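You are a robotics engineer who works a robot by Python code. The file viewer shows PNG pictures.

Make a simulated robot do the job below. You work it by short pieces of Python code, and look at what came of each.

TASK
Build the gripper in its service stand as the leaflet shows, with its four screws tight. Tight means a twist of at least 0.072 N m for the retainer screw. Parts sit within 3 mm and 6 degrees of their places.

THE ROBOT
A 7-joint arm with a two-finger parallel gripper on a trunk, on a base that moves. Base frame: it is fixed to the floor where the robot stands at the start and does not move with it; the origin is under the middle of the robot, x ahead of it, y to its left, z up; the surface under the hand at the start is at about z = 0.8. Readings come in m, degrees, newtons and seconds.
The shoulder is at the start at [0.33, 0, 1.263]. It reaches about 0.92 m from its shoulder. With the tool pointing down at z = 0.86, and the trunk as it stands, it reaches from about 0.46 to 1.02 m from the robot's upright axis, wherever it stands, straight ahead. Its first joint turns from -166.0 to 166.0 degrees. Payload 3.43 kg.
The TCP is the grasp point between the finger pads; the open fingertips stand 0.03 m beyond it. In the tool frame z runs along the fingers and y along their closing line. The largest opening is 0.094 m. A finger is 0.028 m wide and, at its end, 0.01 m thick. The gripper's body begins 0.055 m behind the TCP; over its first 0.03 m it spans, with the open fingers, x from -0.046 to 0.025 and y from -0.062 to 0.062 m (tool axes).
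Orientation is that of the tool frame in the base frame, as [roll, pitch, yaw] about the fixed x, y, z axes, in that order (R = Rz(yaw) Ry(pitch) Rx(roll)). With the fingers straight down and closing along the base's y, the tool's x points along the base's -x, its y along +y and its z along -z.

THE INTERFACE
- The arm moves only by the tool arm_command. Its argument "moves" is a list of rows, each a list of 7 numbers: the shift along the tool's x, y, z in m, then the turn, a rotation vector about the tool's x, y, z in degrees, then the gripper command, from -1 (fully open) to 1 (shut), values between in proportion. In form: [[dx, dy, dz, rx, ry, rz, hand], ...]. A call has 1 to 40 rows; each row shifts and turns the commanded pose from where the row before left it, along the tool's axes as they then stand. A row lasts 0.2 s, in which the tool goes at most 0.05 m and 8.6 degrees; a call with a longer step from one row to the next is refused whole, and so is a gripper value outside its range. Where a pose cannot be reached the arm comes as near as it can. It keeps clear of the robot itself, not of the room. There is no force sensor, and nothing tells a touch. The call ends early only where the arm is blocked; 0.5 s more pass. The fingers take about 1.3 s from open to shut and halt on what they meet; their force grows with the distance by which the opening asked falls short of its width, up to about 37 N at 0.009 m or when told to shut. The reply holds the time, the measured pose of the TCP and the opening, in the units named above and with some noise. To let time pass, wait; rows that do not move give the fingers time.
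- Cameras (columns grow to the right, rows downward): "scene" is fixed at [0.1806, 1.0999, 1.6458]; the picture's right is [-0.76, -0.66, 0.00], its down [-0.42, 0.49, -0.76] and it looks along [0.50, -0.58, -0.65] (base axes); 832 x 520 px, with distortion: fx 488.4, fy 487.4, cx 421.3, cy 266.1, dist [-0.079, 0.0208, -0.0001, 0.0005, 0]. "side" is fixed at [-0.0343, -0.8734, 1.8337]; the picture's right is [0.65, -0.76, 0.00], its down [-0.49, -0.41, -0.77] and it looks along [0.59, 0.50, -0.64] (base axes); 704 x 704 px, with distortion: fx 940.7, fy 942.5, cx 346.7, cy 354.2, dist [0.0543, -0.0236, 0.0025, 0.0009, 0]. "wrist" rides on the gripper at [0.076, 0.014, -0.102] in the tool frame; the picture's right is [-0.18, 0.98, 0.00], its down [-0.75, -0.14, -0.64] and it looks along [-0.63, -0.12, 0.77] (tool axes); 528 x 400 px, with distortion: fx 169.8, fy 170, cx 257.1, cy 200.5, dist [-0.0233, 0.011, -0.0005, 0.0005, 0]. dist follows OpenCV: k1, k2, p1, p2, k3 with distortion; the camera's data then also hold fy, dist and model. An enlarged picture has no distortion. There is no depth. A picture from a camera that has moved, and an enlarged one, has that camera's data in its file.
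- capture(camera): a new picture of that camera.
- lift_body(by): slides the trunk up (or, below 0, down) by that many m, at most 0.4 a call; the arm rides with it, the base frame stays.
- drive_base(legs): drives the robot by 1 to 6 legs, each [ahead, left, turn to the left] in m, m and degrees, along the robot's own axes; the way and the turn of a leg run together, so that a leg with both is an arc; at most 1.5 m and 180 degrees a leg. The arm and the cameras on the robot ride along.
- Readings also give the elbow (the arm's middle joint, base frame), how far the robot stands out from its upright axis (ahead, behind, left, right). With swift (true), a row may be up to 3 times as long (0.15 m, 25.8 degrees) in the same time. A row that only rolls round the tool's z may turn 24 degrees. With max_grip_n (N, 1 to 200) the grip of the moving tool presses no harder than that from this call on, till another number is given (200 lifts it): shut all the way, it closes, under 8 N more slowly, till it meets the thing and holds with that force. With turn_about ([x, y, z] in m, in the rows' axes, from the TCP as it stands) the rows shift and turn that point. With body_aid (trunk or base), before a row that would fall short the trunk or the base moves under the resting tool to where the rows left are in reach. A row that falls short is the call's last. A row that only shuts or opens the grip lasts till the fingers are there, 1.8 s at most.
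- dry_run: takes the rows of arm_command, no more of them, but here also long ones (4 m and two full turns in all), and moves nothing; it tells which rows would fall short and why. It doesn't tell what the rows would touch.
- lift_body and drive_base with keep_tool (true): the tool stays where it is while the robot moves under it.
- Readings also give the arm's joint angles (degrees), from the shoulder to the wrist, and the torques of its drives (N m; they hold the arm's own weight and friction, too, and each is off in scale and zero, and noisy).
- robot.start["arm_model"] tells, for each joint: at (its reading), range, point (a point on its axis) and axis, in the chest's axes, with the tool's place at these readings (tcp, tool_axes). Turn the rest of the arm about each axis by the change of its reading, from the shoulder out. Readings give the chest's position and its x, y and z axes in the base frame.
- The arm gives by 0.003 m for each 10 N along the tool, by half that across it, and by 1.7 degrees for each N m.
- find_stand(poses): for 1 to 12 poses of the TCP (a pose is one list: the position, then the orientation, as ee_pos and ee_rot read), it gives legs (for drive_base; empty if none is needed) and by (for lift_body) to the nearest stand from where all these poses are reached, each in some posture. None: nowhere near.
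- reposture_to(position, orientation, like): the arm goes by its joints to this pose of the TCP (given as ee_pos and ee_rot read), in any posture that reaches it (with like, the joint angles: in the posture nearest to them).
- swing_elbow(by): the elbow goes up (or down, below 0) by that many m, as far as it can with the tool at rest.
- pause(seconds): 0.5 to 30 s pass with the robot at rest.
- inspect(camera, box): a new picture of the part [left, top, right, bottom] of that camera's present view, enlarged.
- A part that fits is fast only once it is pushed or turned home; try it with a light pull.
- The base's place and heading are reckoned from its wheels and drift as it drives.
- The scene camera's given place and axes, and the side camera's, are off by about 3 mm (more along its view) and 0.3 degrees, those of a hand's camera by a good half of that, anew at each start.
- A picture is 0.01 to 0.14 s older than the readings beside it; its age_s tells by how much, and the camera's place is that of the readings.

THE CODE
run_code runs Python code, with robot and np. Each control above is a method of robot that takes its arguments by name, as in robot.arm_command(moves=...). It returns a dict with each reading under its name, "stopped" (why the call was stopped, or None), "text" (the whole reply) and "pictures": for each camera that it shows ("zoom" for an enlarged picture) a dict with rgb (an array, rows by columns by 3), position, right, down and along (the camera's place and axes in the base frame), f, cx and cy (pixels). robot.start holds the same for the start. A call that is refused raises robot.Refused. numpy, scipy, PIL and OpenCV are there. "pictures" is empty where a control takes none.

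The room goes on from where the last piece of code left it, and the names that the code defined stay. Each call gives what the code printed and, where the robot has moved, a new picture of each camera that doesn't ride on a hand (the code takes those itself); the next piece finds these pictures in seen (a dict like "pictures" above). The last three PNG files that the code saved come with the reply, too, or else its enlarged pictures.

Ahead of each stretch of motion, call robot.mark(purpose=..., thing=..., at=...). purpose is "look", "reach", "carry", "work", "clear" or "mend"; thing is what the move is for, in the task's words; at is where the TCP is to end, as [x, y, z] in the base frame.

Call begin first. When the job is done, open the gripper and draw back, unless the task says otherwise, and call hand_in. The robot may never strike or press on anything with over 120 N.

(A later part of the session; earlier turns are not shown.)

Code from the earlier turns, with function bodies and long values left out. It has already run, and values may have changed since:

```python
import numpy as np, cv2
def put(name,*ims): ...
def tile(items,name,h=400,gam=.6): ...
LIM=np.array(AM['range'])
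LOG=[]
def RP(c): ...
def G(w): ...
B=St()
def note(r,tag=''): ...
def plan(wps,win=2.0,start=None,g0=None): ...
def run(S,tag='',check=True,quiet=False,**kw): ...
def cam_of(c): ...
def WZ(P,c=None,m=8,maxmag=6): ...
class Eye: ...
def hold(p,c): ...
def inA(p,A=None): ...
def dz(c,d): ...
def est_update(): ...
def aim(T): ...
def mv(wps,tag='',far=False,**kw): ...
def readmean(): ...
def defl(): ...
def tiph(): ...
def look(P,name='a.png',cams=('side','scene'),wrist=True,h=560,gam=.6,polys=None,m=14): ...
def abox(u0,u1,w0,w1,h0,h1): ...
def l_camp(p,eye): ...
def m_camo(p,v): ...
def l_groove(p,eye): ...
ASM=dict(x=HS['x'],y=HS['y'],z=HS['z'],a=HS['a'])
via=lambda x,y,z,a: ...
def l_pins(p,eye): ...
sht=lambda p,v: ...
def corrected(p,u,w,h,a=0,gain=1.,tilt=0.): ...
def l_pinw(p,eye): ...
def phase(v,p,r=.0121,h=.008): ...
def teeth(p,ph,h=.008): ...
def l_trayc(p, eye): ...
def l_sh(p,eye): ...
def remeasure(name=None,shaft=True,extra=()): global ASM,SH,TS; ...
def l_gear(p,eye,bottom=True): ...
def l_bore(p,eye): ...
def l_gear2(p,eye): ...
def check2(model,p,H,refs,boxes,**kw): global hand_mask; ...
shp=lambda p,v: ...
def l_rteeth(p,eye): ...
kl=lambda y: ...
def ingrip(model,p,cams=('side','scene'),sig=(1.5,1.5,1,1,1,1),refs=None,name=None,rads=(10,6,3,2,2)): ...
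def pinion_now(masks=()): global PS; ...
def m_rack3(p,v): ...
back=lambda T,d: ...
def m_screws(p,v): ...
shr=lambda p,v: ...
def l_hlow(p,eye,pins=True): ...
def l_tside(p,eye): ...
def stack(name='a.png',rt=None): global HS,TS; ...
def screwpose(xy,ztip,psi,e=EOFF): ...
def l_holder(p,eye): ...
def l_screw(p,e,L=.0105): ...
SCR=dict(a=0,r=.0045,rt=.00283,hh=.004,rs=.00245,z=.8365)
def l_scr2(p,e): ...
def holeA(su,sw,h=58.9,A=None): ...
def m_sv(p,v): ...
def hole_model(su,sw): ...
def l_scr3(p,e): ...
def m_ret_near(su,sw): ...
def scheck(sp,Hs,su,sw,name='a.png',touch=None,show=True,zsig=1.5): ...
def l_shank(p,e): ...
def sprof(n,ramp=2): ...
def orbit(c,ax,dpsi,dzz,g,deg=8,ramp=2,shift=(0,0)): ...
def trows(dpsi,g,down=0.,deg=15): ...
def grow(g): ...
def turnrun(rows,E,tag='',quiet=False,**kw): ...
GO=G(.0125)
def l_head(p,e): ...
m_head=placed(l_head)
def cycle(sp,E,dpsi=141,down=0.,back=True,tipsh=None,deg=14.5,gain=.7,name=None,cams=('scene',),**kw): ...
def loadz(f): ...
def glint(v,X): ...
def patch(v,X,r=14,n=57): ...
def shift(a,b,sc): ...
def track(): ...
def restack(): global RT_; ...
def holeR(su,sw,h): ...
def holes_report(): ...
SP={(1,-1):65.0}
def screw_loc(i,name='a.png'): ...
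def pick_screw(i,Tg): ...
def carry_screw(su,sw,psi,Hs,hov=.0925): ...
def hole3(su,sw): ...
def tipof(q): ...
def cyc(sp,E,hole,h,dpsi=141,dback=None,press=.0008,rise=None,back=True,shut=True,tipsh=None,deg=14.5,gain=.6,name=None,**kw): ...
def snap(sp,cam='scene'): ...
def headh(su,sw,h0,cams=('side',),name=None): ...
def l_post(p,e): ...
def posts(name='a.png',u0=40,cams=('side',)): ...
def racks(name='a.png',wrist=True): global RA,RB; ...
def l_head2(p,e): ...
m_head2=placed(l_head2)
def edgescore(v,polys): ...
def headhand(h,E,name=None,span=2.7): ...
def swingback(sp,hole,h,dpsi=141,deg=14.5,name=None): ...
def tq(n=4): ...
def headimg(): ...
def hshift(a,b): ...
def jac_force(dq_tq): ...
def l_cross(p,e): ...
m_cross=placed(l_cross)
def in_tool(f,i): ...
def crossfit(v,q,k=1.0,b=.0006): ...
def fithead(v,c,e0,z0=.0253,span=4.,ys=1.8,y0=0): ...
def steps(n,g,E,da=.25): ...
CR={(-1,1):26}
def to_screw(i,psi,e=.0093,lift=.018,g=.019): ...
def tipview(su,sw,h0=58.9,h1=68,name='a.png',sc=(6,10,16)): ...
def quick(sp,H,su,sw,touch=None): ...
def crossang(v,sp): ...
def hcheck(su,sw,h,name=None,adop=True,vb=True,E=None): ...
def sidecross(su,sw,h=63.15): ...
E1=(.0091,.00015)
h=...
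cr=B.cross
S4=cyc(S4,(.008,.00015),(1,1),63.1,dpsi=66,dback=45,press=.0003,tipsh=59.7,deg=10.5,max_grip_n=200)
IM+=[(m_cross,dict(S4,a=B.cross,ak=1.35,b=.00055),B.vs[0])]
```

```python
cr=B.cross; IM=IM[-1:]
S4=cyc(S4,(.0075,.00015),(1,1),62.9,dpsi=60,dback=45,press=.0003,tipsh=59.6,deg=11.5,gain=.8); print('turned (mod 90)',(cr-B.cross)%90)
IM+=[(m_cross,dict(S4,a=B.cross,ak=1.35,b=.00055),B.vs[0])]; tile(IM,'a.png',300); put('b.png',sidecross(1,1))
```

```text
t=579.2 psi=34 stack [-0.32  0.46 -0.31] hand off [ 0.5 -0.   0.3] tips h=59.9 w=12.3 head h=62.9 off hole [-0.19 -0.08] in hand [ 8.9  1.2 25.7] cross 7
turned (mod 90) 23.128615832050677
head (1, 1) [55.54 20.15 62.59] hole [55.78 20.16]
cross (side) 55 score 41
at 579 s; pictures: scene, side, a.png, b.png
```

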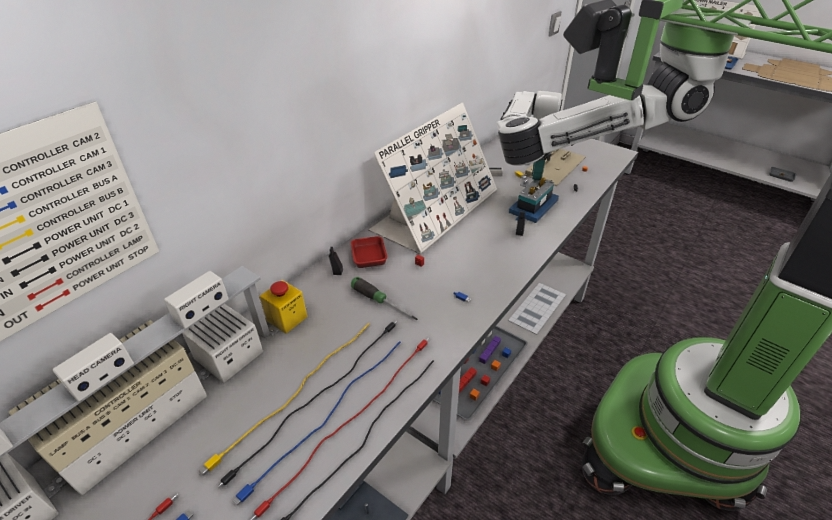

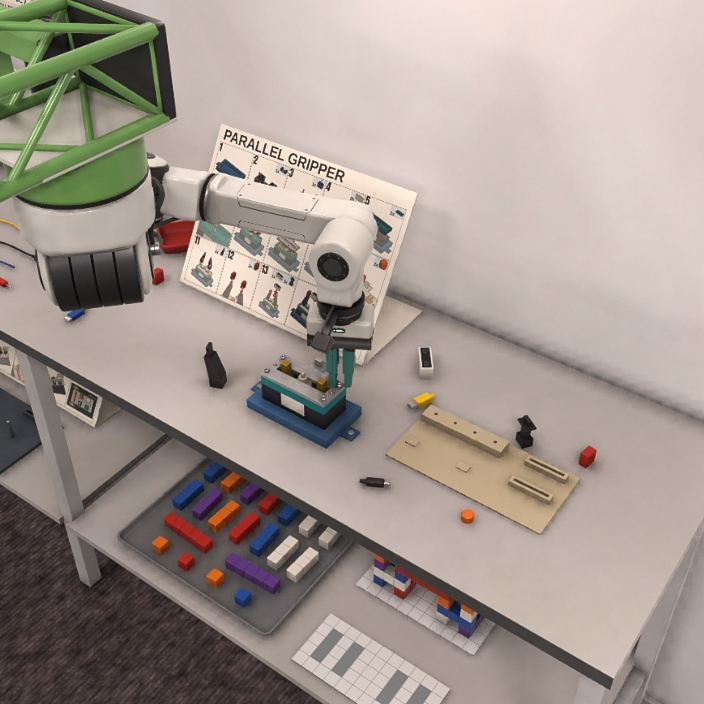

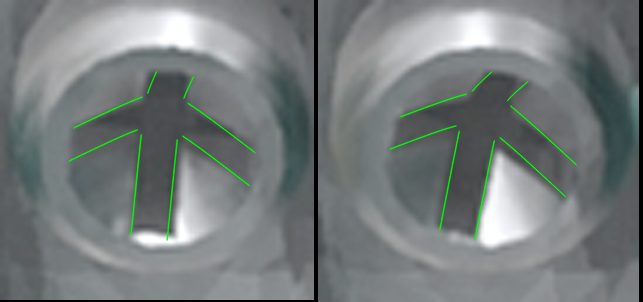

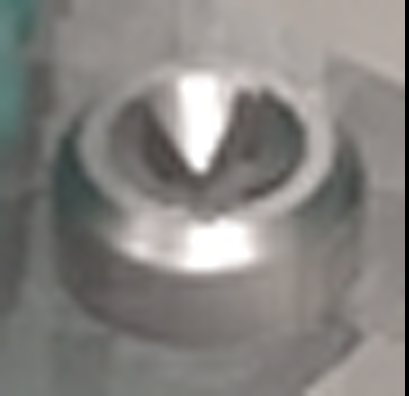

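```python
SP[(1,1)]=62.9; CR[(1,1)]=7; restack()
Tg=screwpose(holeR(1,-1,65)[:2],ASM['z']+.0610,-71,.0091); c0=B.est.copy()
robot.mark(purpose='reach',thing='retainer screw',at=[float(x) for x in Tg[:3]])
a=c0+.12*(Tg-c0); a[2]=c0[2]+.020; b=c0+.9*(Tg-c0); b[2]=c0[2]+.020
S=plan([(aim(w[0]),*w[1:]) for w in [(dz(c0,.011),.008),(a,.012,None,8),(b,.02,None,8),(dz(Tg,.012),.008,None,8),(dz(Tg,.006),.003)]],2); S[4:,6]=G(.016)
run(S,'to screw1'); est_update(); B.E=E1
S1=hcheck(1,-1,64.9,'a.png')
```

```text
t=583.2 stop=None cmd=[  0.7475  -0.1738   0.9094 -71.2019  -0.0984   0.018 ] read-cmd=[-0.4 -5.8 -0.9]mm [-0.4   0.04 -0.14]deg w=16.4
   q=[-45.3, 85.5, 111.9, 124.5, -73.3, -74.7, -9.9] tq=[-0.32, 21.04, -6.24, 3.06, -1.38, 0.36, 0.09] elbow=[0.7291, 0.1353, 1.2102] chest=[0.4473, -0.1067, 1.251]
t=583.2 psi=-71 stack [-0.33  0.51 -0.28] hand off [-0.8 -1.2 -0.1] tips h=66.9 w=16.4 head h=64.9 off hole [0.22 0.26] in hand [ 9.7  1.5 30.7] cross 27
at 583 s; pictures: scene, side, a.png
```

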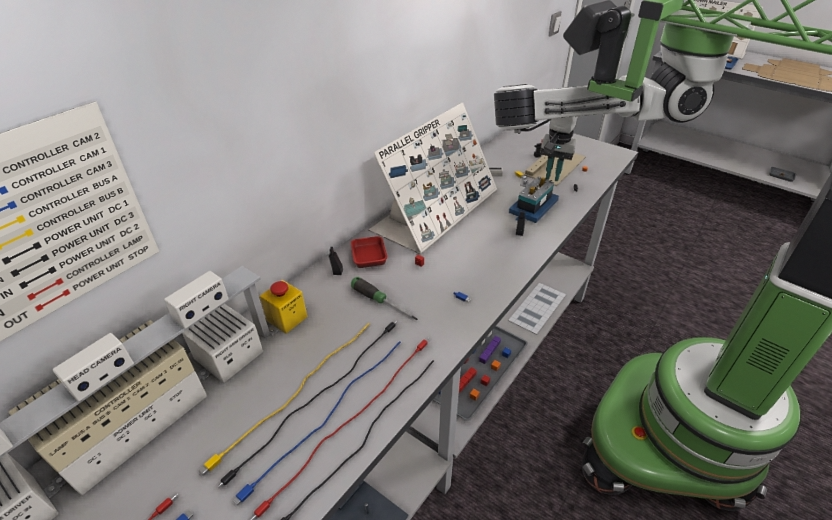

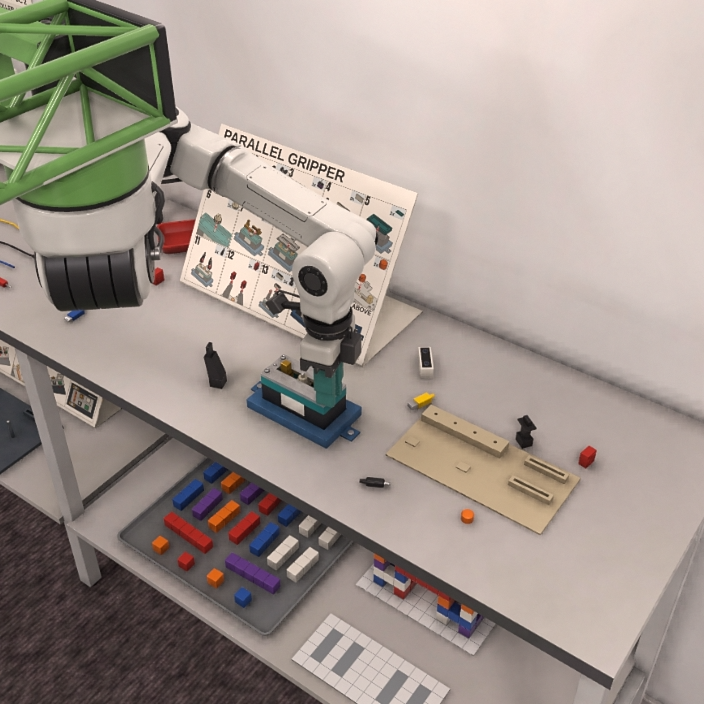

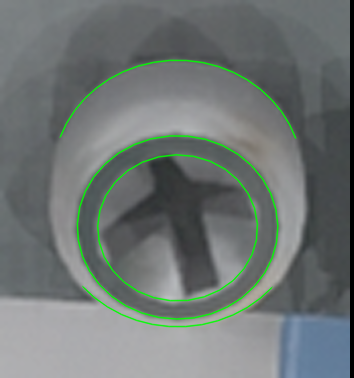

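```python
turnrun([[.0003,.0009,.002,0,0,0,B.g],[0,0,.0025,0,0,0,B.g],[0,0,.0013,0,0,0,B.g]],E1,'down',quiet=True)
S1=hcheck(1,-1,64.9); h=64.9; IM=[]; cr=B.cross
robot.mark(purpose='work',thing='retainer screw',at=[float(x) for x in B.est[:3]])
for k in range(7):
    th=max(59.9,h-4.6); h=max(62.9,h-.344)
    S1=cyc(S1,E1,(1,-1),h,dpsi=155,press=.0003,tipsh=th,deg=15.7,max_grip_n=12); dc=(B.cross-cr-25+45)%90-45; cr=B.cross
    IM+=[(m_cross,dict(S1,a=B.cross,ak=1.35,b=.00055),B.vs[0])]
    if abs(dc)>10: print('slip',dc%90); break
tile(IM,'a.png',260); _=headh(1,-1,63,cams=('scene',),name='b.png')
```

```text
t=584.2 psi=-71 stack [-0.3   0.51 -0.28] hand off [-0.7 -0.6 -0.4] tips h=60.7 w=16.4 head h=64.9 off hole [0.32 0.13] in hand [ 9.7  1.3 24.5] cross 26
t=590.7 psi=-71 stack [-0.62  0.45 -0.3 ] hand off [ 0.6  1.4 -0.1] tips h=60.6 w=12.6 head h=64.6 off hole [0.04 0.18] in hand [ 9.1 -0.3 24.7] cross 54
t=596.8 psi=-71 stack [-0.51  0.36 -0.38] hand off [ 0.2 -1.  -0.2] tips h=60.0 w=12.7 head h=64.2 off hole [0.13 0.06] in hand [10.1 -0.6 24.5] cross 77
t=603.0 psi=-71 stack [-0.66  0.36 -0.4 ] hand off [0.  0.1 0. ] tips h=60.0 w=12.6 head h=63.9 off hole [-0.06  0.15] in hand [ 9.7 -0.1 24.9] cross 18
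t=609.2 psi=-71 stack [-0.69  0.44 -0.33] hand off [-0.   0.2  0.1] tips h=60.2 w=13.2 head h=63.5 off hole [-0.07  0.43] in hand [ 9.4  0.3 25.4] cross 45
t=615.5 psi=-71 stack [-0.65  0.37 -0.37] hand off [-0.2  0.5  0.1] tips h=60.3 w=12.5 head h=63.2 off hole [-0.12  0.4 ] in hand [ 8.9  0.3 25.8] cross 69
t=622.0 psi=-71 stack [-0.73  0.42 -0.2 ] hand off [1.1 0.8 0.4] tips h=60.5 w=12.5 head h=62.9 off hole [0.17 0.3 ] in hand [ 8.3 -1.  26.3] cross 6
t=628.3 psi=-71 stack [ 0.08  0.34 -0.31] hand off [-0.8 -1.5 -0.2] tips h=59.9 w=12.5 head h=62.9 off hole [-0.08  0.16] in hand [ 9.5  0.5 25.7] cross 1
slip 60.125663143969916
head (1, -1) [ 55.98 -20.03  62.82] hole [ 55.97 -19.96]
at 628 s; pictures: scene, side, a.png, b.png
```

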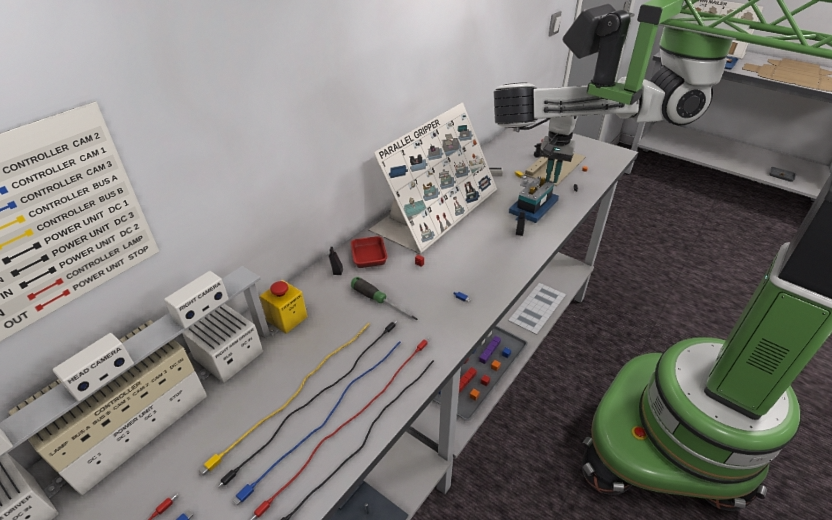

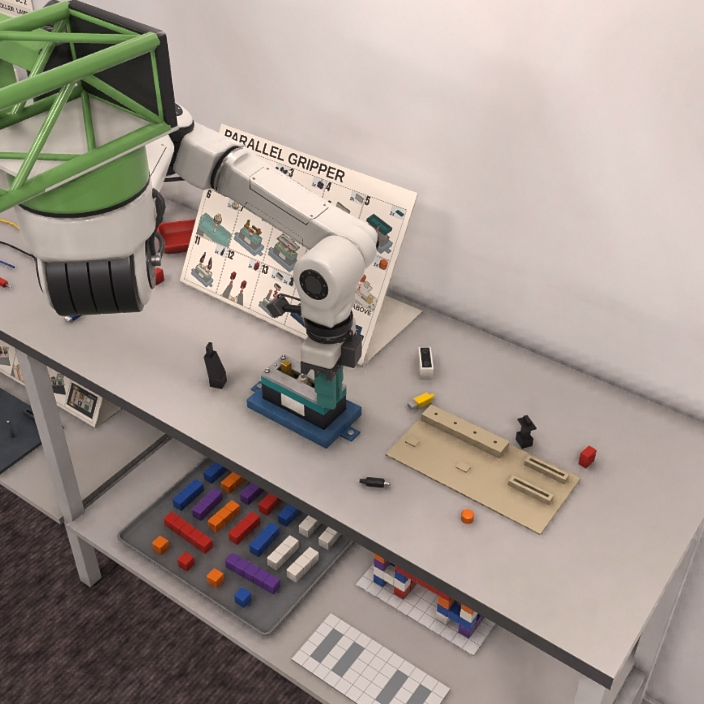

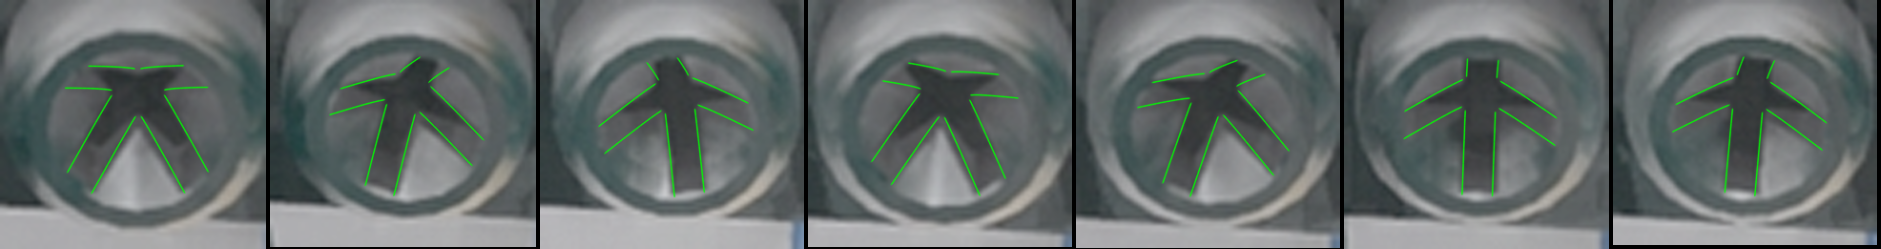

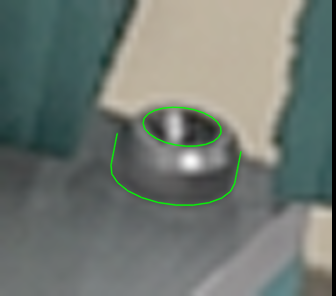

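```python
cr=B.cross; IM=IM[-1:]
S1=cyc(S1,(.0075,.00015),(1,-1),62.9,dpsi=70,press=.0003,tipsh=59.6,deg=9.5,gain=.8,max_grip_n=200); print('turned (mod 90)',(cr-B.cross)%90)
IM+=[(m_cross,dict(S1,a=B.cross,ak=1.35,b=.00055),B.vs[0])]; tile(IM,'a.png',400)
```

```text
t=633.2 psi=-71 stack [-0.37  0.38 -0.38] hand off [ 0.  -0.5 -0.1] tips h=59.8 w=12.4 head h=62.9 off hole [0.03 0.31] in hand [ 8.7  0.8 25.6] cross 51
turned (mod 90) 39.82273670622651
at 633 s; pictures: scene, side, a.png
```

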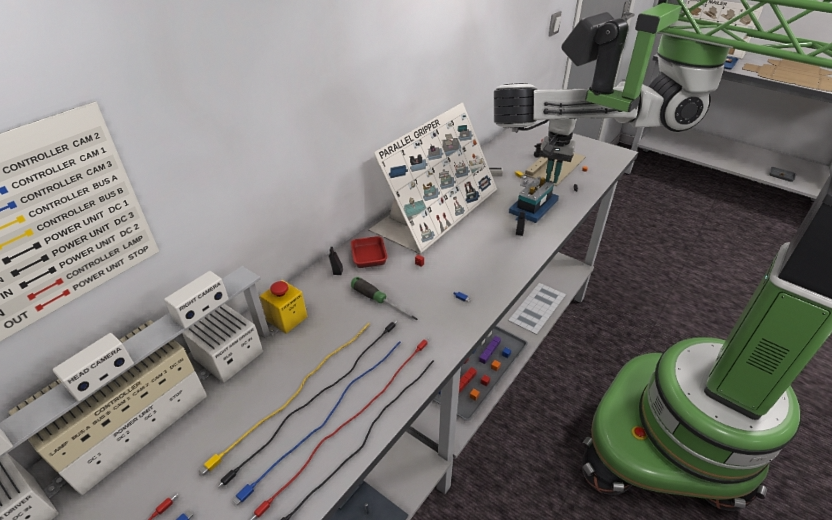

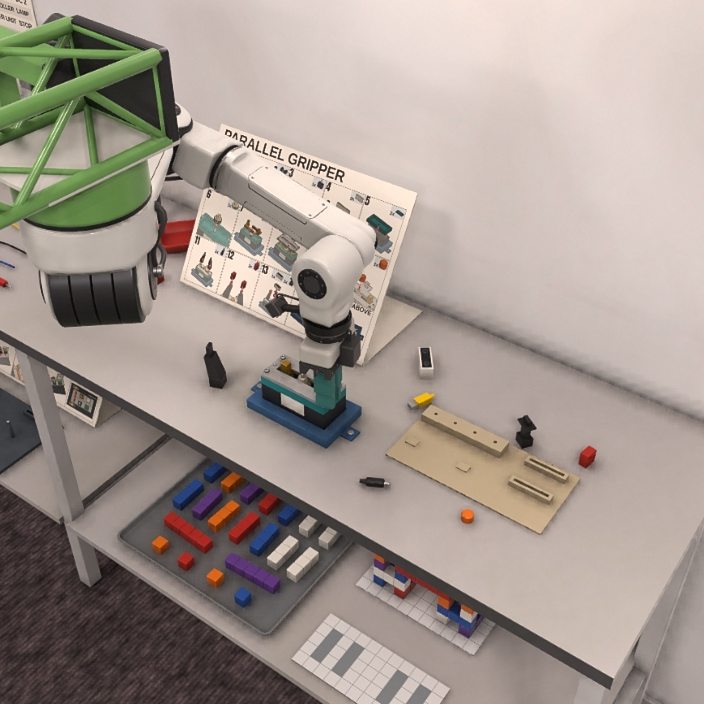

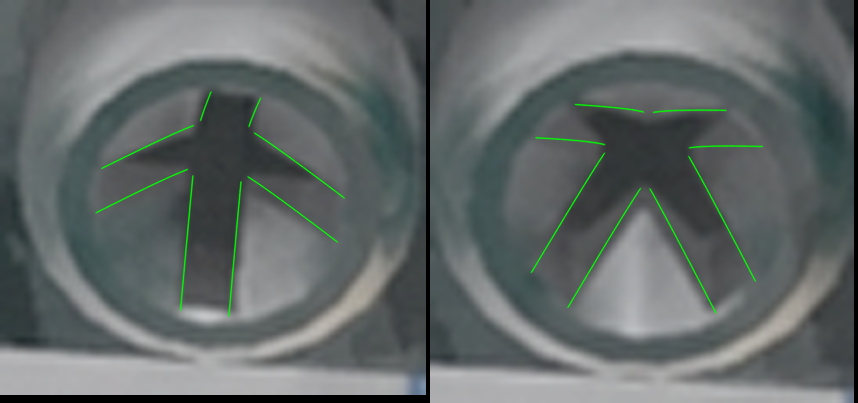

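```python
cr=B.cross; IM=IM[-1:]
S1=cyc(S1,(.0075,.00015),(1,-1),62.9,dpsi=110,press=.0006,tipsh=59.4,deg=24,gain=.8); print('turned (mod 90)',(cr-B.cross)%90)
IM+=[(m_cross,dict(S1,a=B.cross,ak=1.35,b=.00055),B.vs[0])]; tile(IM,'a.png',400); print(B.r['chest position'],B.r['trunk travel left (down, up)'])
```

```text
STOPPED time: 635.3
ee_pos: [0.7369, -0.1711, 0.9006]
ee_rot: [179.6, -0.2, 10.9]
width: 0.0202
joint angles: [-47.3, 88.0, 110.2, 128.2, -75.4, -75.2, 86.9]
joint torques: [0.24, 19.39, -5.64, 2.82, -1.21, 0.25, 0.0]
elbow: [0.7234, 0.1452, 1.1993]
joints allow a turn about the tool's z of: [0.0, -270.0]
trunk travel left (down, up): [-0.418, 0.192]
robot x, y, heading: [0.1174, -0.1073, 0.9]
stands out: [0.723, 0.45, 0.323, 0.332]
chest position: [0.4484, -0.1061, 1.2217]
chest axes: [[0.9999, 0.0156, -0.0002], [-0.0156, 0.9999, -0.0001], [0.0002, 0.0001, 1.0]]
stopped in row 9: the arm was blocked; the commanded pose is now the measured one
Traceback (most recent call last):
  File "code168", line 2, in <module>
    S1=cyc(S1,(.0075,.00015),(1,-1),62.9,dpsi=110,press=.0006,tipsh=59.4,deg=24,gain=.8); print('turned (mod 90)',(cr-B.cross)%90)
  File "code125", line 10, in cyc
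    turnrun(rows,(hh[0]-sh[0],E[1]),'stroke',quiet=True,swift=True,**kw)
    ~~~~~~~^^^^^^^^^^^^^^^^^^^^^^^^^^^^^^^^^^^^^^^^^^^^^^^^^^^^^^^^^^^^^
  File "code108", line 13, in turnrun
    if r['stopped']: print('STOPPED',r['text']); raise RuntimeError('stopped')
                                                 ^^^^^^^^^^^^^^^^^^^^^^^^^^^^^
RuntimeError: stopped
at 635 s; pictures: scene, side
```

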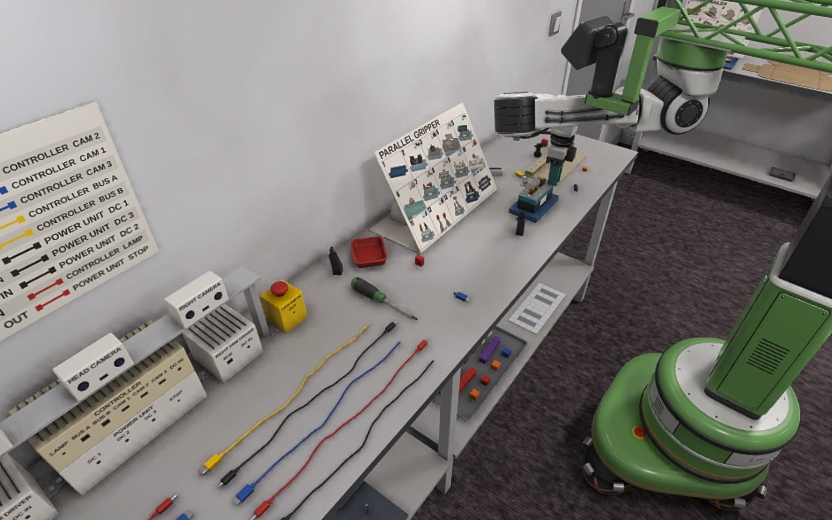

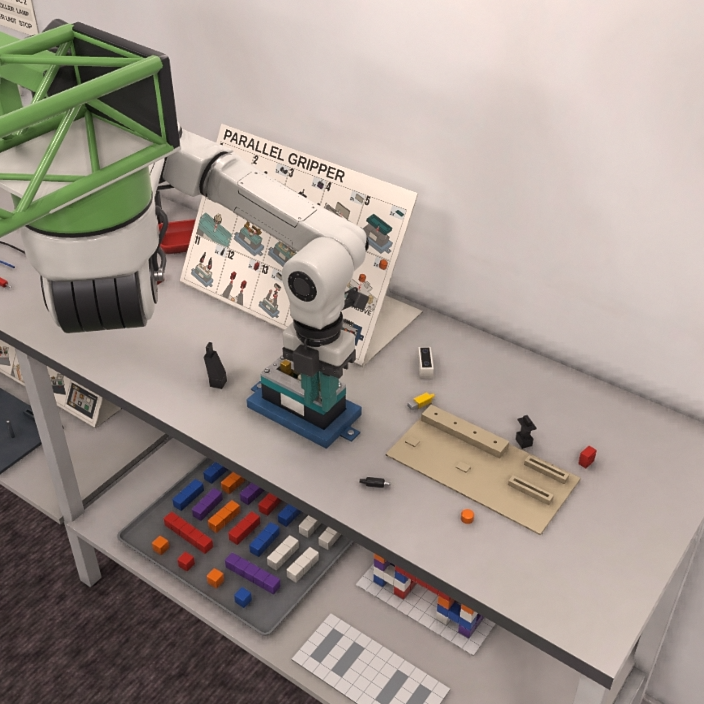

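```python
def resync():
    rd=readmean(); rd[3]=(rd[3]-B.cmd[3]+180)%360-180+B.cmd[3]; c=rd-B.off
    B.cmd=np.r_[c[:3],B.read[3:]]; B.err=c-B.cmd; B.est=c.copy()
B.cmd[3]=-169; note(B.r,'resync'); LOG.pop(); resync(); B.g=GO; print(B.cmd,B.err)
B.E=(.0075,.00015); S1=hcheck(1,-1,62.9,'a.png'); print('turned (mod 90)',(cr-B.cross)%90)
vs=stack(None); _=look(abox(-70,70,-35,50,0,76),'b.png',h=520)
```

```text
[   0.7358   -0.1669    0.902  -169.1007   -0.355    -0.272 ] [0.     0.     0.     0.5387 0.215  0.0591]
t=635.3 psi=-169 stack [-0.66  0.42 -0.35] hand off [-0.   1.  -0.2] tips h=59.4 w=20.2 head h=62.9 off hole [-0.19 -0.17] in hand [ 8.5  0.4 25.3] cross 36
turned (mod 90) 14.992754868531435
housing [-0.01  0.22 -0.    0.05 -0.   -0.  ] tray [-0.39  0.21 38.22 -0.13  0.03  0.02]
at 635 s; pictures: a.png, b.png
```

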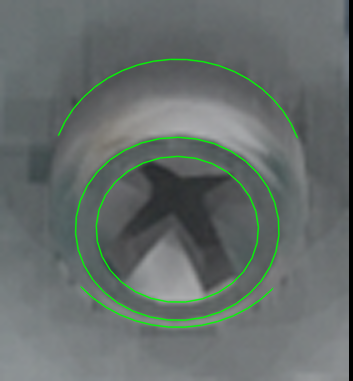

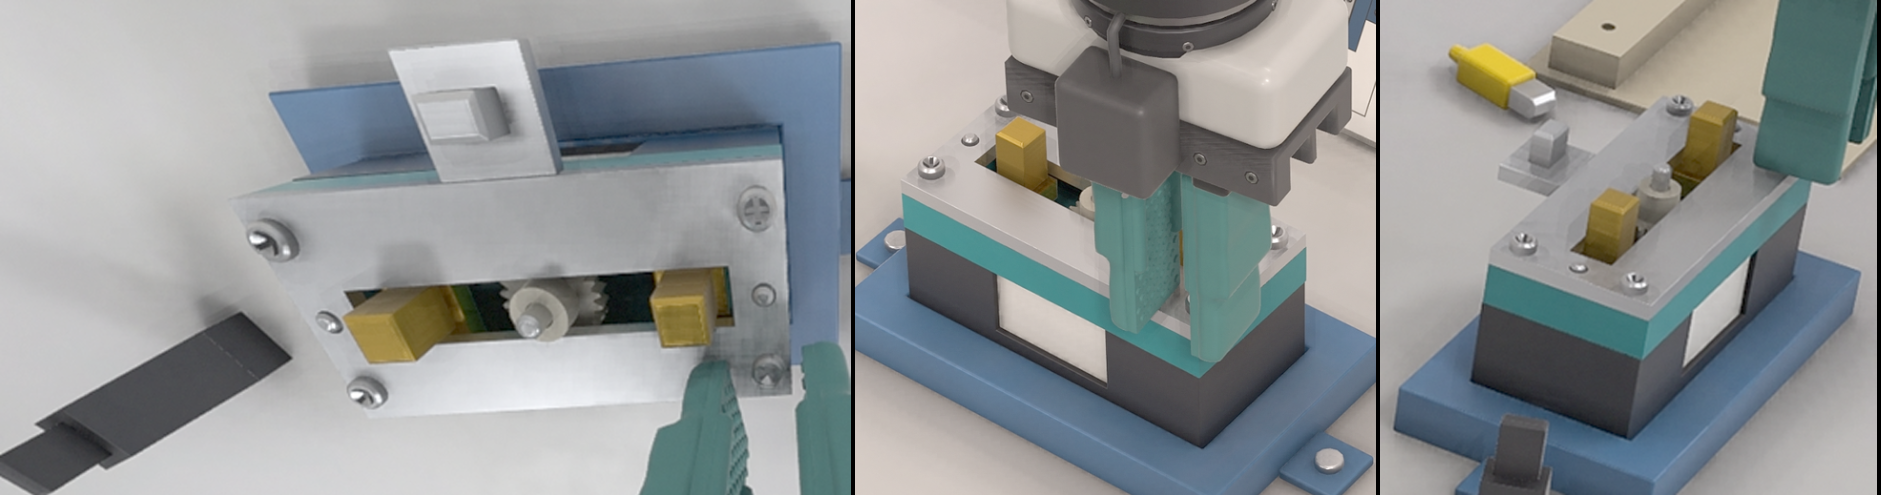

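```python
for a in (1,2,4,7): print(a*8,robot.dry_run(moves=[[0,0,0,0,0,8,GO]]*a)['text'][:400])
print(robot.dry_run(moves=[[0,0,0,0,0,-8,GO]]*12)['text'][:300])
for l in LOG[-12:]: print(l['t'],l['tag'],l['q'],l['chest'][2])
print(LIM)
```

```text
8 every row is in reach
16 every row is in reach
32 every row is in reach
56 every row is in reach
every row is in reach
579.2 stroke [ -51.1   73.2  102.9  116.7  -69.3  -86.5 -101.4] 1.255
583.2 to screw1 [-45.3  85.5 111.9 124.5 -73.3 -74.7  -9.9] 1.251
584.2 down [-45.2  84.9 112.6 124.  -72.5 -74.5  -9.9] 1.251
590.7 stroke [-45.2  86.1 112.7 124.2 -73.4 -73.6  -9.8] 1.2505
596.8 stroke [-44.7  86.7 112.3 124.1 -74.4 -73.8  -9.9] 1.2438
603.0 stroke [-45.   86.8 112.5 124.5 -74.  -73.4 -10.1] 1.2447
609.2 stroke [-44.9  86.  112.7 124.2 -73.3 -73.8 -10. ] 1.2495
615.5 stroke [-45.   86.9 112.6 124.5 -74.1 -73.3 -10. ] 1.2449
622.0 stroke [-45.1  87.2 112.5 124.4 -74.5 -73.3  -9.8] 1.2436
628.3 stroke [-44.5  87.  112.8 124.3 -74.2 -73.2 -10.3] 1.2467
633.2 stroke [-44.8  89.3 111.7 125.5 -76.4 -72.7 -10.3] 1.2305
635.3 stroke [-47.3  88.  110.2 128.2 -75.4 -75.2  86.9] 1.2217
[[-164.  164.]
 [ -66.  124.]
 [-147.  147.]
 [   2.  147.]
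 [-164.  164.]
 [-115.  115.]
 [-172.  172.]]
at 635 s; pictures: scene, side
```

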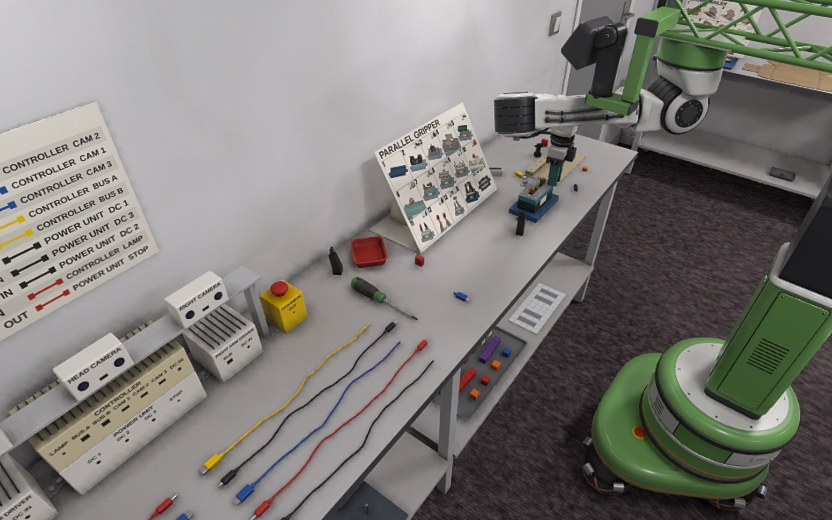

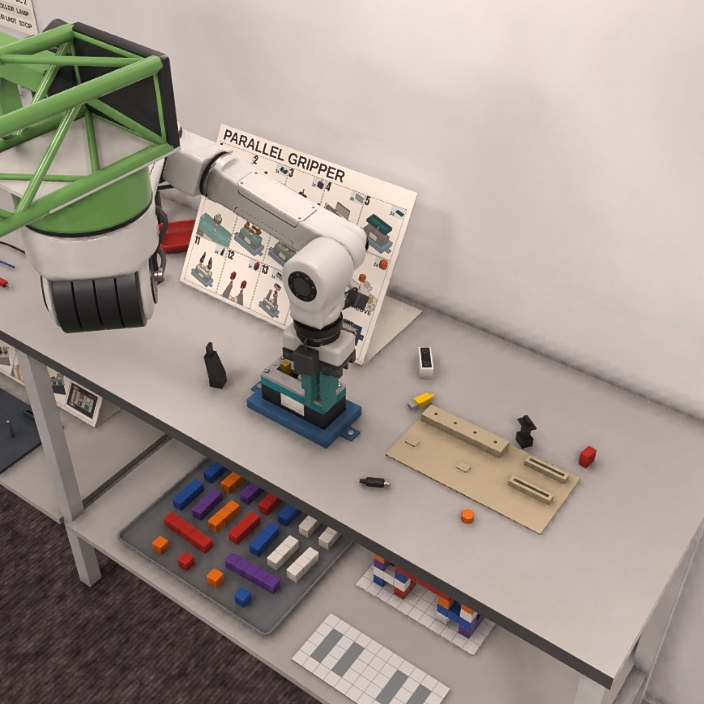

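```python
cr=B.cross; IM=[(m_cross,dict(S1,a=B.cross,ak=1.35,b=.00055),B.vs[0])]
# level the hand again as the grip shuts
T=B.est.copy(); T[4:]=0; hh=hold(S1,B.est)[1]; T[:3]+=RP(T)@np.array([hh[0]-.007,hh[1]-.00015,0])*.8
mv([(T,.003)],'level',win=0,quiet=True)
hh=hold(S1,B.est)[1]
turnrun(grow(1)+[[0,0,.003,0,0,0,1],[0,0,0,0,0,7,1]]+[[0,0,0,0,0,13,1]]*3+[[0,0,0,0,0,7,1]],(hh[0],.00015),'stroke',quiet=True,swift=True)
print(B.r['joint torques'],defl().round(1),B.r['width'])
turnrun([[0,0,-.003,0,0,0,1]]+grow(GO)+trows(53,GO,0,13),(hh[0],.00015),'back',quiet=True,swift=True)
S1=hcheck(1,-1,62.9); print('turned (mod 90)',(cr-B.cross+20)%90-20)
IM+=[(m_cross,dict(S1,a=B.cross,ak=1.35,b=.00055),B.vs[0])]; tile(IM,'a.png',400)
```

```text
[-0.7, 19.4, -3.15, 1.35, -0.08, 0.02, 0.04] [ 0.4 -0.8  2.2  0.3 -0.3 -0.1] 0.0074
t=640.1 psi=-168 stack [-0.71  0.52 -0.29] hand off [ 0.3 -0.2  0.1] tips h=59.6 w=12.5 head h=62.9 off hole [-0.17  0.03] in hand [ 7.5  0.1 25.4] cross 15
turned (mod 90) 20.603871589689014
at 640 s; pictures: scene, side, a.png
```

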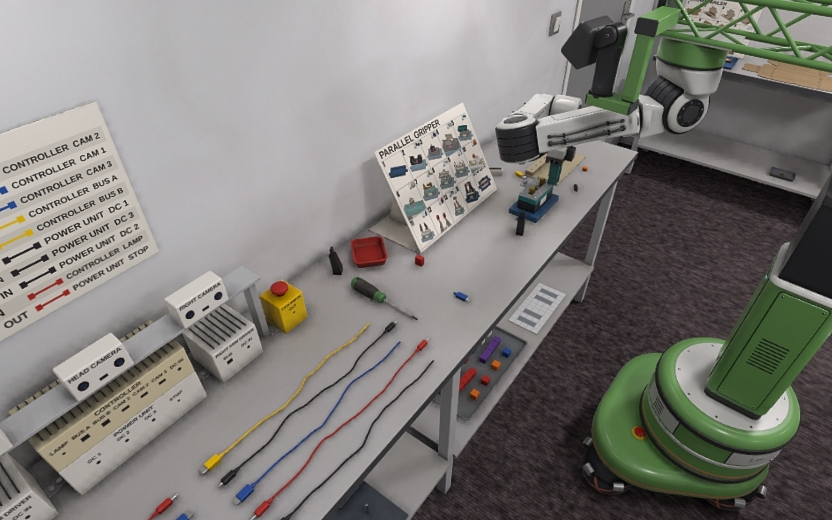

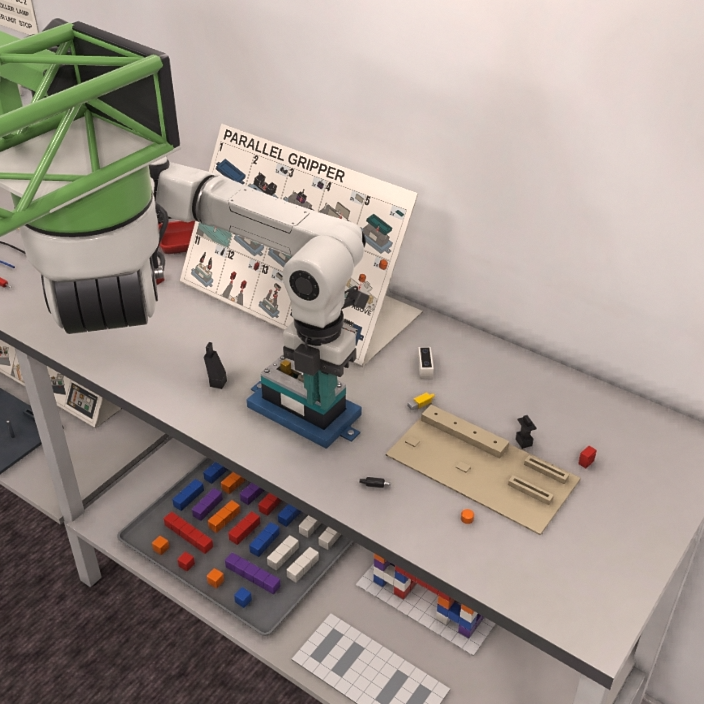

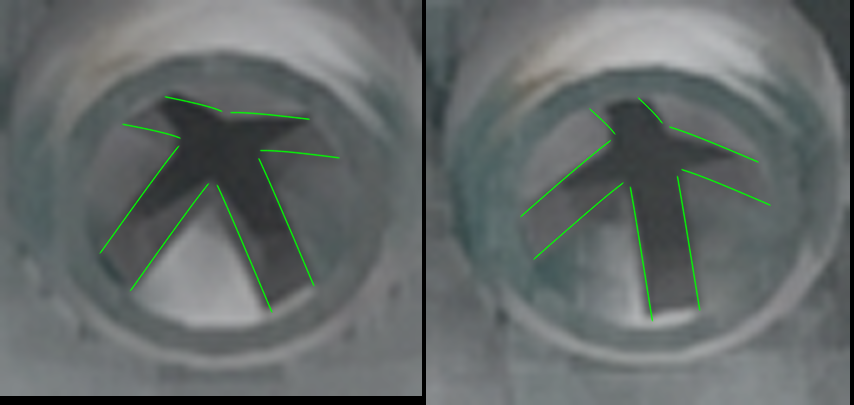

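```python
cr=B.cross; IM=IM[-1:]; hh=hold(S1,B.est)[1]; Ex=(hh[0],.00015)
turnrun(grow(1)+[[0,0,.003,0,0,0,1],[0,0,.0025,0,0,0,1],[0,0,0,0,0,7,1]]+[[0,0,0,0,0,12,1]]*2+[[0,0,0,0,0,7,1],[0,0,0,0,0,2,1],[0,0,0,0,0,1,1],[0,0,0,0,0,.5,1]],Ex,'stroke',quiet=True,swift=True)
print(B.r['joint torques'],defl().round(1),B.r['width'])
q=headhand(62.9,Ex); print('in hand',hold(q,B.est)[1]*1000, 'cross',B.cross); IM+=[(m_cross,dict(q,a=B.cross,ak=1.35,b=.00055),B.vs[0])]
turnrun([[0,0,-.003,0,0,0,1],[0,0,-.0025,0,0,0,1]]+grow(GO)+trows(41.5,GO,0,14),Ex,'back',quiet=True,swift=True)
S1=hcheck(1,-1,62.9); print('turned (mod 90)',(cr-B.cross+20)%90-20)
IM+=[(m_cross,dict(S1,a=B.cross,ak=1.35,b=.00055),B.vs[0])]; tile(IM,'a.png',400)
```

```text
[-0.14, 17.71, -2.28, 2.25, -0.04, 1.0, 0.21] [ 0.  -0.   4.  -0.   0.3 -0.2] 0.0075
in hand [10.1787  0.7436 19.8572] cross 6.374044566412534
t=645.1 psi=-169 stack [-0.66  0.54 -0.26] hand off [-0.2  0.3  0.4] tips h=60.0 w=12.5 head h=62.9 off hole [ 0.17 -0.29] in hand [ 7.3  0.8 25.8] cross 8
turned (mod 90) 7.31614000873628
at 645 s; pictures: scene, side, a.png
```

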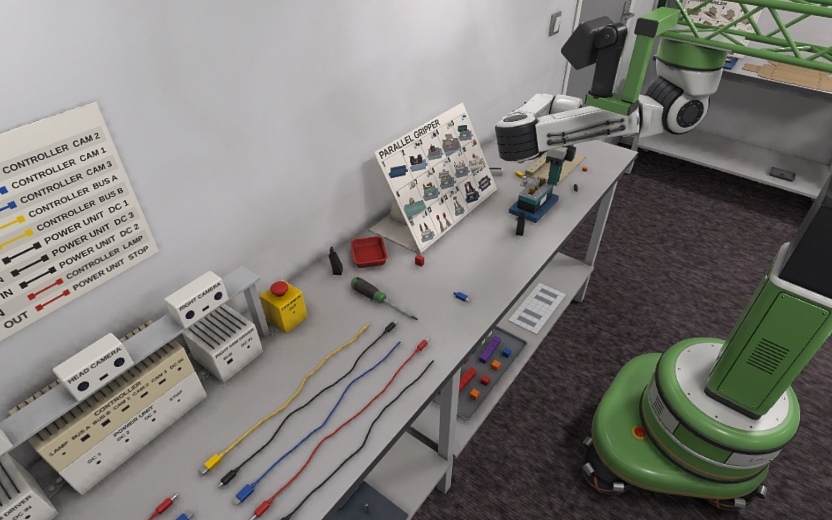

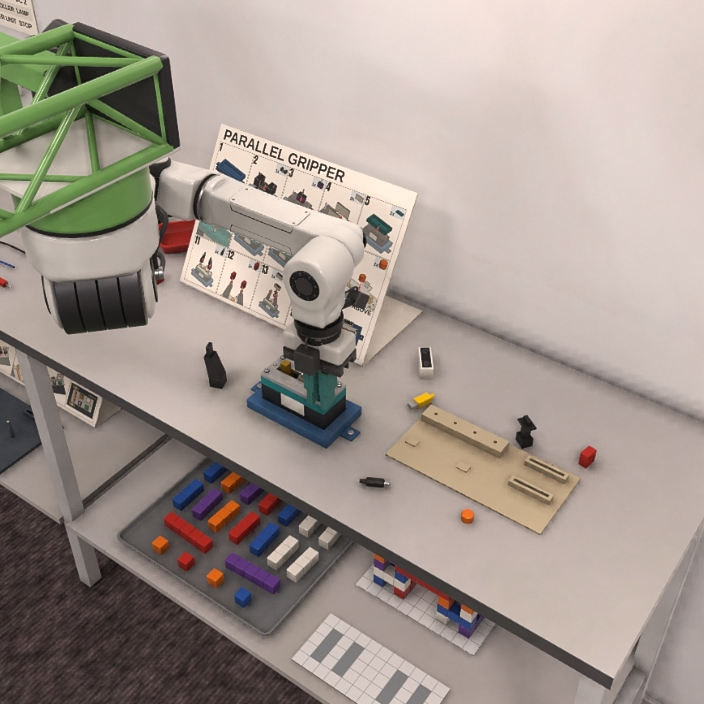

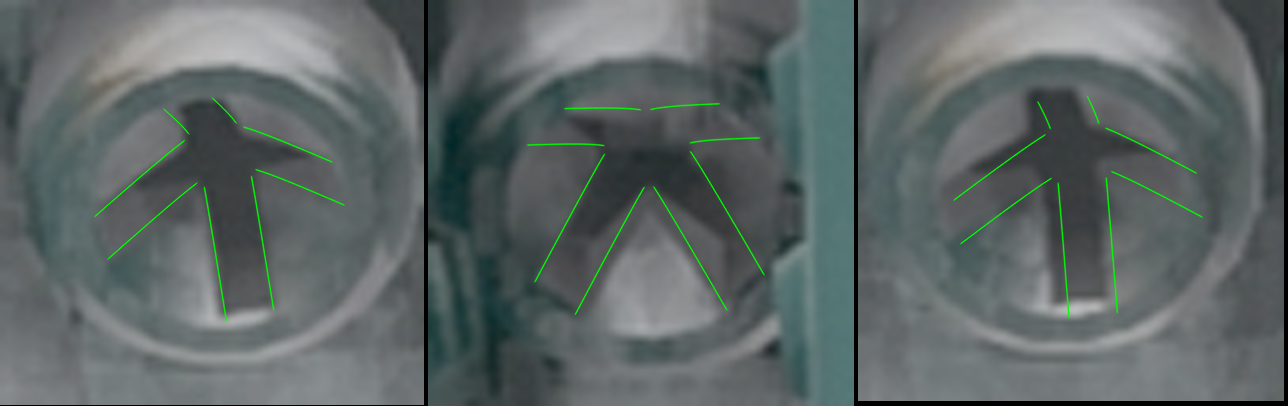

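```python
SP[(1,-1)]=62.9; CR[(1,-1)]=8
def hop(su,sw,psi,e):
    restack(); Tg=screwpose(holeR(su,sw,63)[:2],ASM['z']+.0598,psi,e); c0=B.est.copy(); B.E=(e,.00015)
    robot.mark(purpose='reach',thing='retainer screw',at=[float(x) for x in Tg[:3]])
    a=c0+.1*(Tg-c0); a[2]=Tg[2]+.022; b=c0+.92*(Tg-c0); b[2]=Tg[2]+.022
    S=plan([(aim(w[0]),*w[1:]) for w in [(dz(c0,.012),.008),(a,.012,None,8),(b,.028,None,8),(dz(Tg,.013),.008,None,8),(dz(Tg,.0065),.003)]],2); S[4:,6]=G(.016)
    run(S,'hop',quiet=True); est_update(); return hcheck(su,sw,62.9,'b.png')
def finish(sp,su,sw,dpsi=85,press=.0045):
    E=B.E; hh=hold(sp,B.est)[1]; dx,dy=.75*(hh[0]-E[0]),.75*(hh[1]-E[1]); dn=(tiph()-59.9)/1000
    turnrun([[dx,dy,dn*.3,0,0,0,B.g],[0,0,dn*.45,0,0,0,B.g],[0,0,dn*.25,0,0,0,B.g]],E,'down',quiet=True)
    sp=hcheck(su,sw,62.9); c0=B.cross; hh=hold(sp,B.est)[1]; dy=.7*(hh[1]-E[1]) if abs(hh[1]-E[1])>.0006 else 0; Ex=(hh[0],E[1]); n=int(np.ceil((dpsi-17.5)/13))
    robot.mark(purpose='work',thing='retainer screw',at=[float(x) for x in B.est[:3]])
    turnrun(([[0,dy,0,0,0,0,1]] if dy else [])+grow(1)+[[0,0,press*.6,0,0,0,1],[0,0,press*.4,0,0,7,1]]+[[0,0,0,0,0,(dpsi-17.5)/n,1]]*n+[[0,0,0,0,0,a,1] for a in(7,2,1,.5)],Ex,'tighten',quiet=True,swift=True)
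    print('end of stroke: torques',B.r['joint torques'],'defl',defl().round(1),'w',B.r['width'])
    turnrun([[0,0,-press*.6,0,0,0,1],[0,0,-press*.4-.0004,0,0,0,1]]+grow(GO),Ex,'open',quiet=True)
    sp=hcheck(su,sw,62.9,'a.png'); print('cross',round(c0),'->',round(B.cross),'turned (mod 90)',round((c0-B.cross)%90)); return sp
def crosses(keys,name='c.png'):
    its=[]; out={}
    for k in keys:
        sp=dict(SCR,**dict(zip('xyz',holeR(*k,62.9))),ax=0,ay=0); v=WZ(m_head(sp,Eye(cam_of(B.est)[0]))); v.m=None; P0=m_head2(sp,v); g=np.arange(-1.4,1.41,.2)/1000
        _,dx,dy=max((edgescore(v,[P+[dx,dy,0] for P in P0]),dx,dy) for dx in g for dy in g); q=dict(sp,x=sp['x']+dx,y=sp['y']+dy)
        a,s=crossfit(v,q,1.35,.00055); out[k]=(round(a),round(s)); its.append((lambda p,v:m_cross(p,v)+m_head2(p,v)[1:2],dict(q,a=a,ak=1.35,b=.00055),v))
    print(out); tile(its,name,300); return out
_=crosses([(-1,-1),(-1,1),(1,1)])
S3=hop(-1,-1,-125,.0075); S3=finish(S3,-1,-1)
```

```text
{(-1, -1): (65, 79), (-1, 1): (58, 132), (1, 1): (8, 126)}
t=648.2 psi=-125 stack [-0.64  0.38 -0.34] hand off [-1.6  0.1  0.1] tips h=66.4 w=16.7 head h=62.9 off hole [-0.14  0.09] in hand [ 8.4  1.3 32.2] cross 40
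t=649.1 psi=-125 stack [-0.64  0.37 -0.34] hand off [-0.   0.4  0.1] tips h=60.0 w=16.7 head h=62.9 off hole [-0.16  0.17] in hand [ 7.5  0.7 25.8] cross 38
end of stroke: torques [-0.2, 17.9, -3.01, 2.86, -0.3, 0.86, 0.17] defl [ 0.5 -0.9  3.7  0.   0.1 -0.2] w 0.0071
t=653.8 psi=-210 stack [-0.72  0.16 -0.16] hand off [ 0.4 -0.2 -0. ] tips h=60.4 w=12.3 head h=62.9 off hole [-0.32 -0.08] in hand [ 6.9  0.5 26.2] cross 23
cross 38 -> 23 turned (mod 90) 16
at 654 s; pictures: scene, side, c.png, b.png, a.png
```

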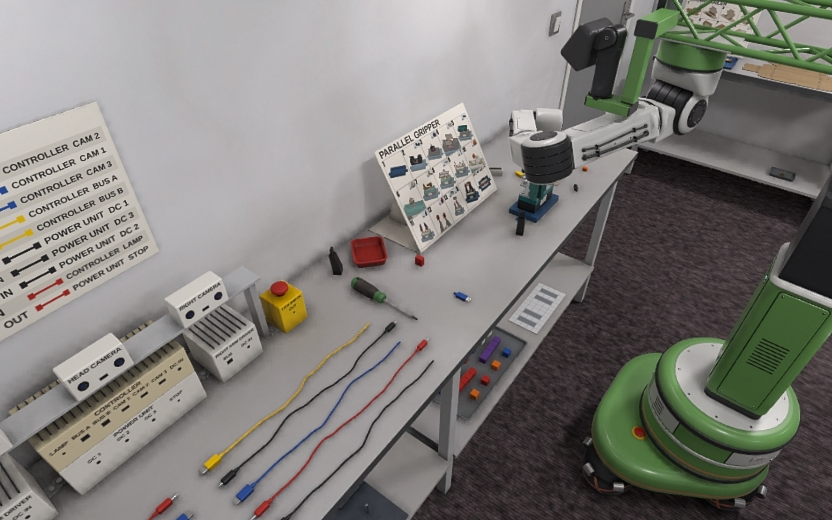

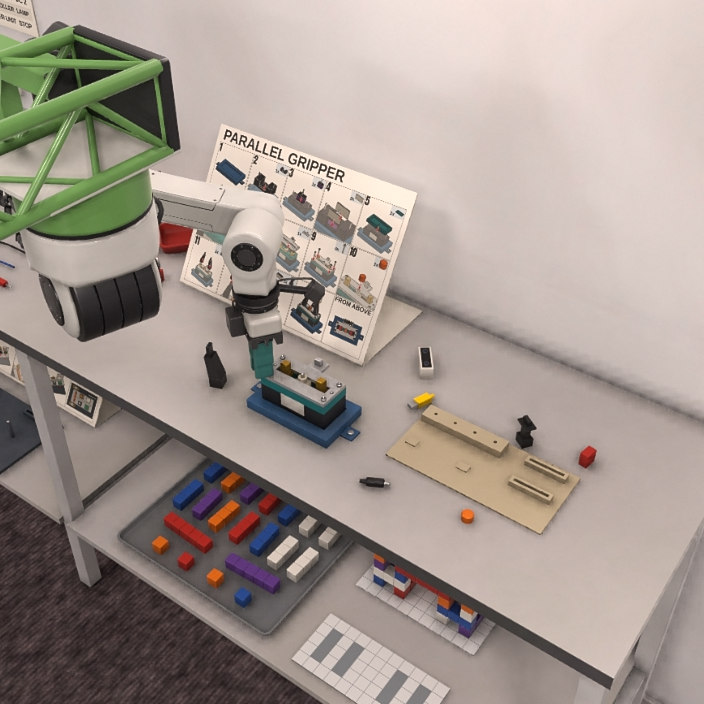

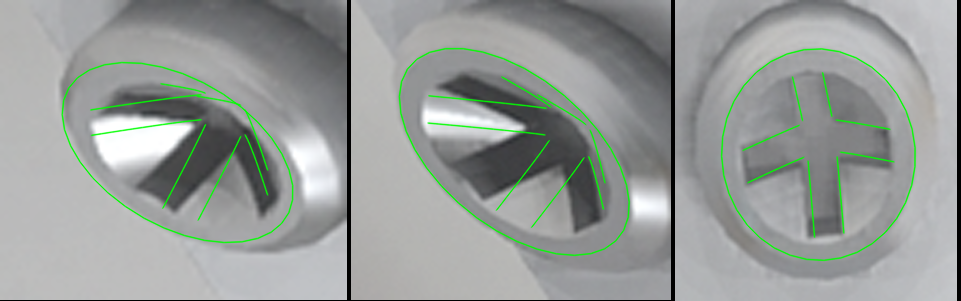

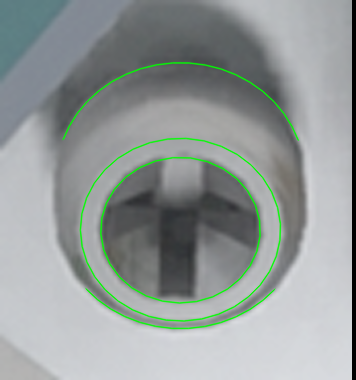

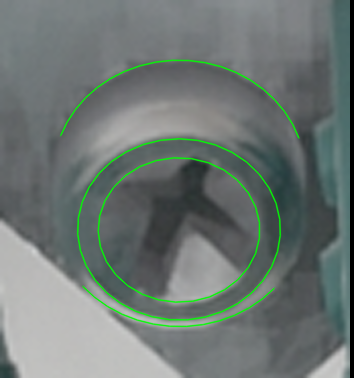

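```python
def again(sp,su,sw,dpsi=55,press=.0055,see=True):
    hh=hold(sp,B.est)[1]; c0=B.cross; Ex=(hh[0],B.E[1]); n=int(np.ceil((dpsi-17.5)/13)); dn=(tiph()-59.7)/1000
    turnrun(trows(dpsi,GO,dn,14)+grow(1)+[[0,0,press*.55,0,0,0,1],[0,0,press*.45,0,0,0,1],[0,0,0,0,0,7,1]]+[[0,0,0,0,0,(dpsi-17.5)/n,1]]*n+[[0,0,0,0,0,a,1] for a in(7,2,1,.5)],Ex,'tighten',quiet=True,swift=True)
    print('end of stroke: torques',B.r['joint torques'],'defl',defl().round(1),'w',B.r['width'])
    turnrun([[0,0,-press*.6,0,0,0,1],[0,0,-press*.4-.0004,0,0,0,1]]+grow(GO),Ex,'open',quiet=True)
    v0=B.vs[0]; sp0=sp; sp=hcheck(su,sw,62.9); print('cross',round(c0),'->',round(B.cross),'turned (mod 90)',round((c0-B.cross+20)%90-20))
    tile([(m_head2,sp0,v0),(m_head2,sp,B.vs[0])],'a.png',380); return sp
S3=again(S3,-1,-1)
```

```text
end of stroke: torques [-0.29, 17.6, 0.04, 1.83, -0.41, -0.41, 0.15] defl [ 0.2 -1.4  6.   0.5  0.2 -0.5] w 0.0075
t=658.7 psi=-210 stack [-0.8   0.46 -0.31] hand off [1.4 0.6 0.8] tips h=60.9 w=12.4 head h=62.9 off hole [-0.09  0.17] in hand [ 6.6  1.4 26.7] cross 21
cross 23 -> 21 turned (mod 90) 2
at 659 s; pictures: scene, side, a.png
```

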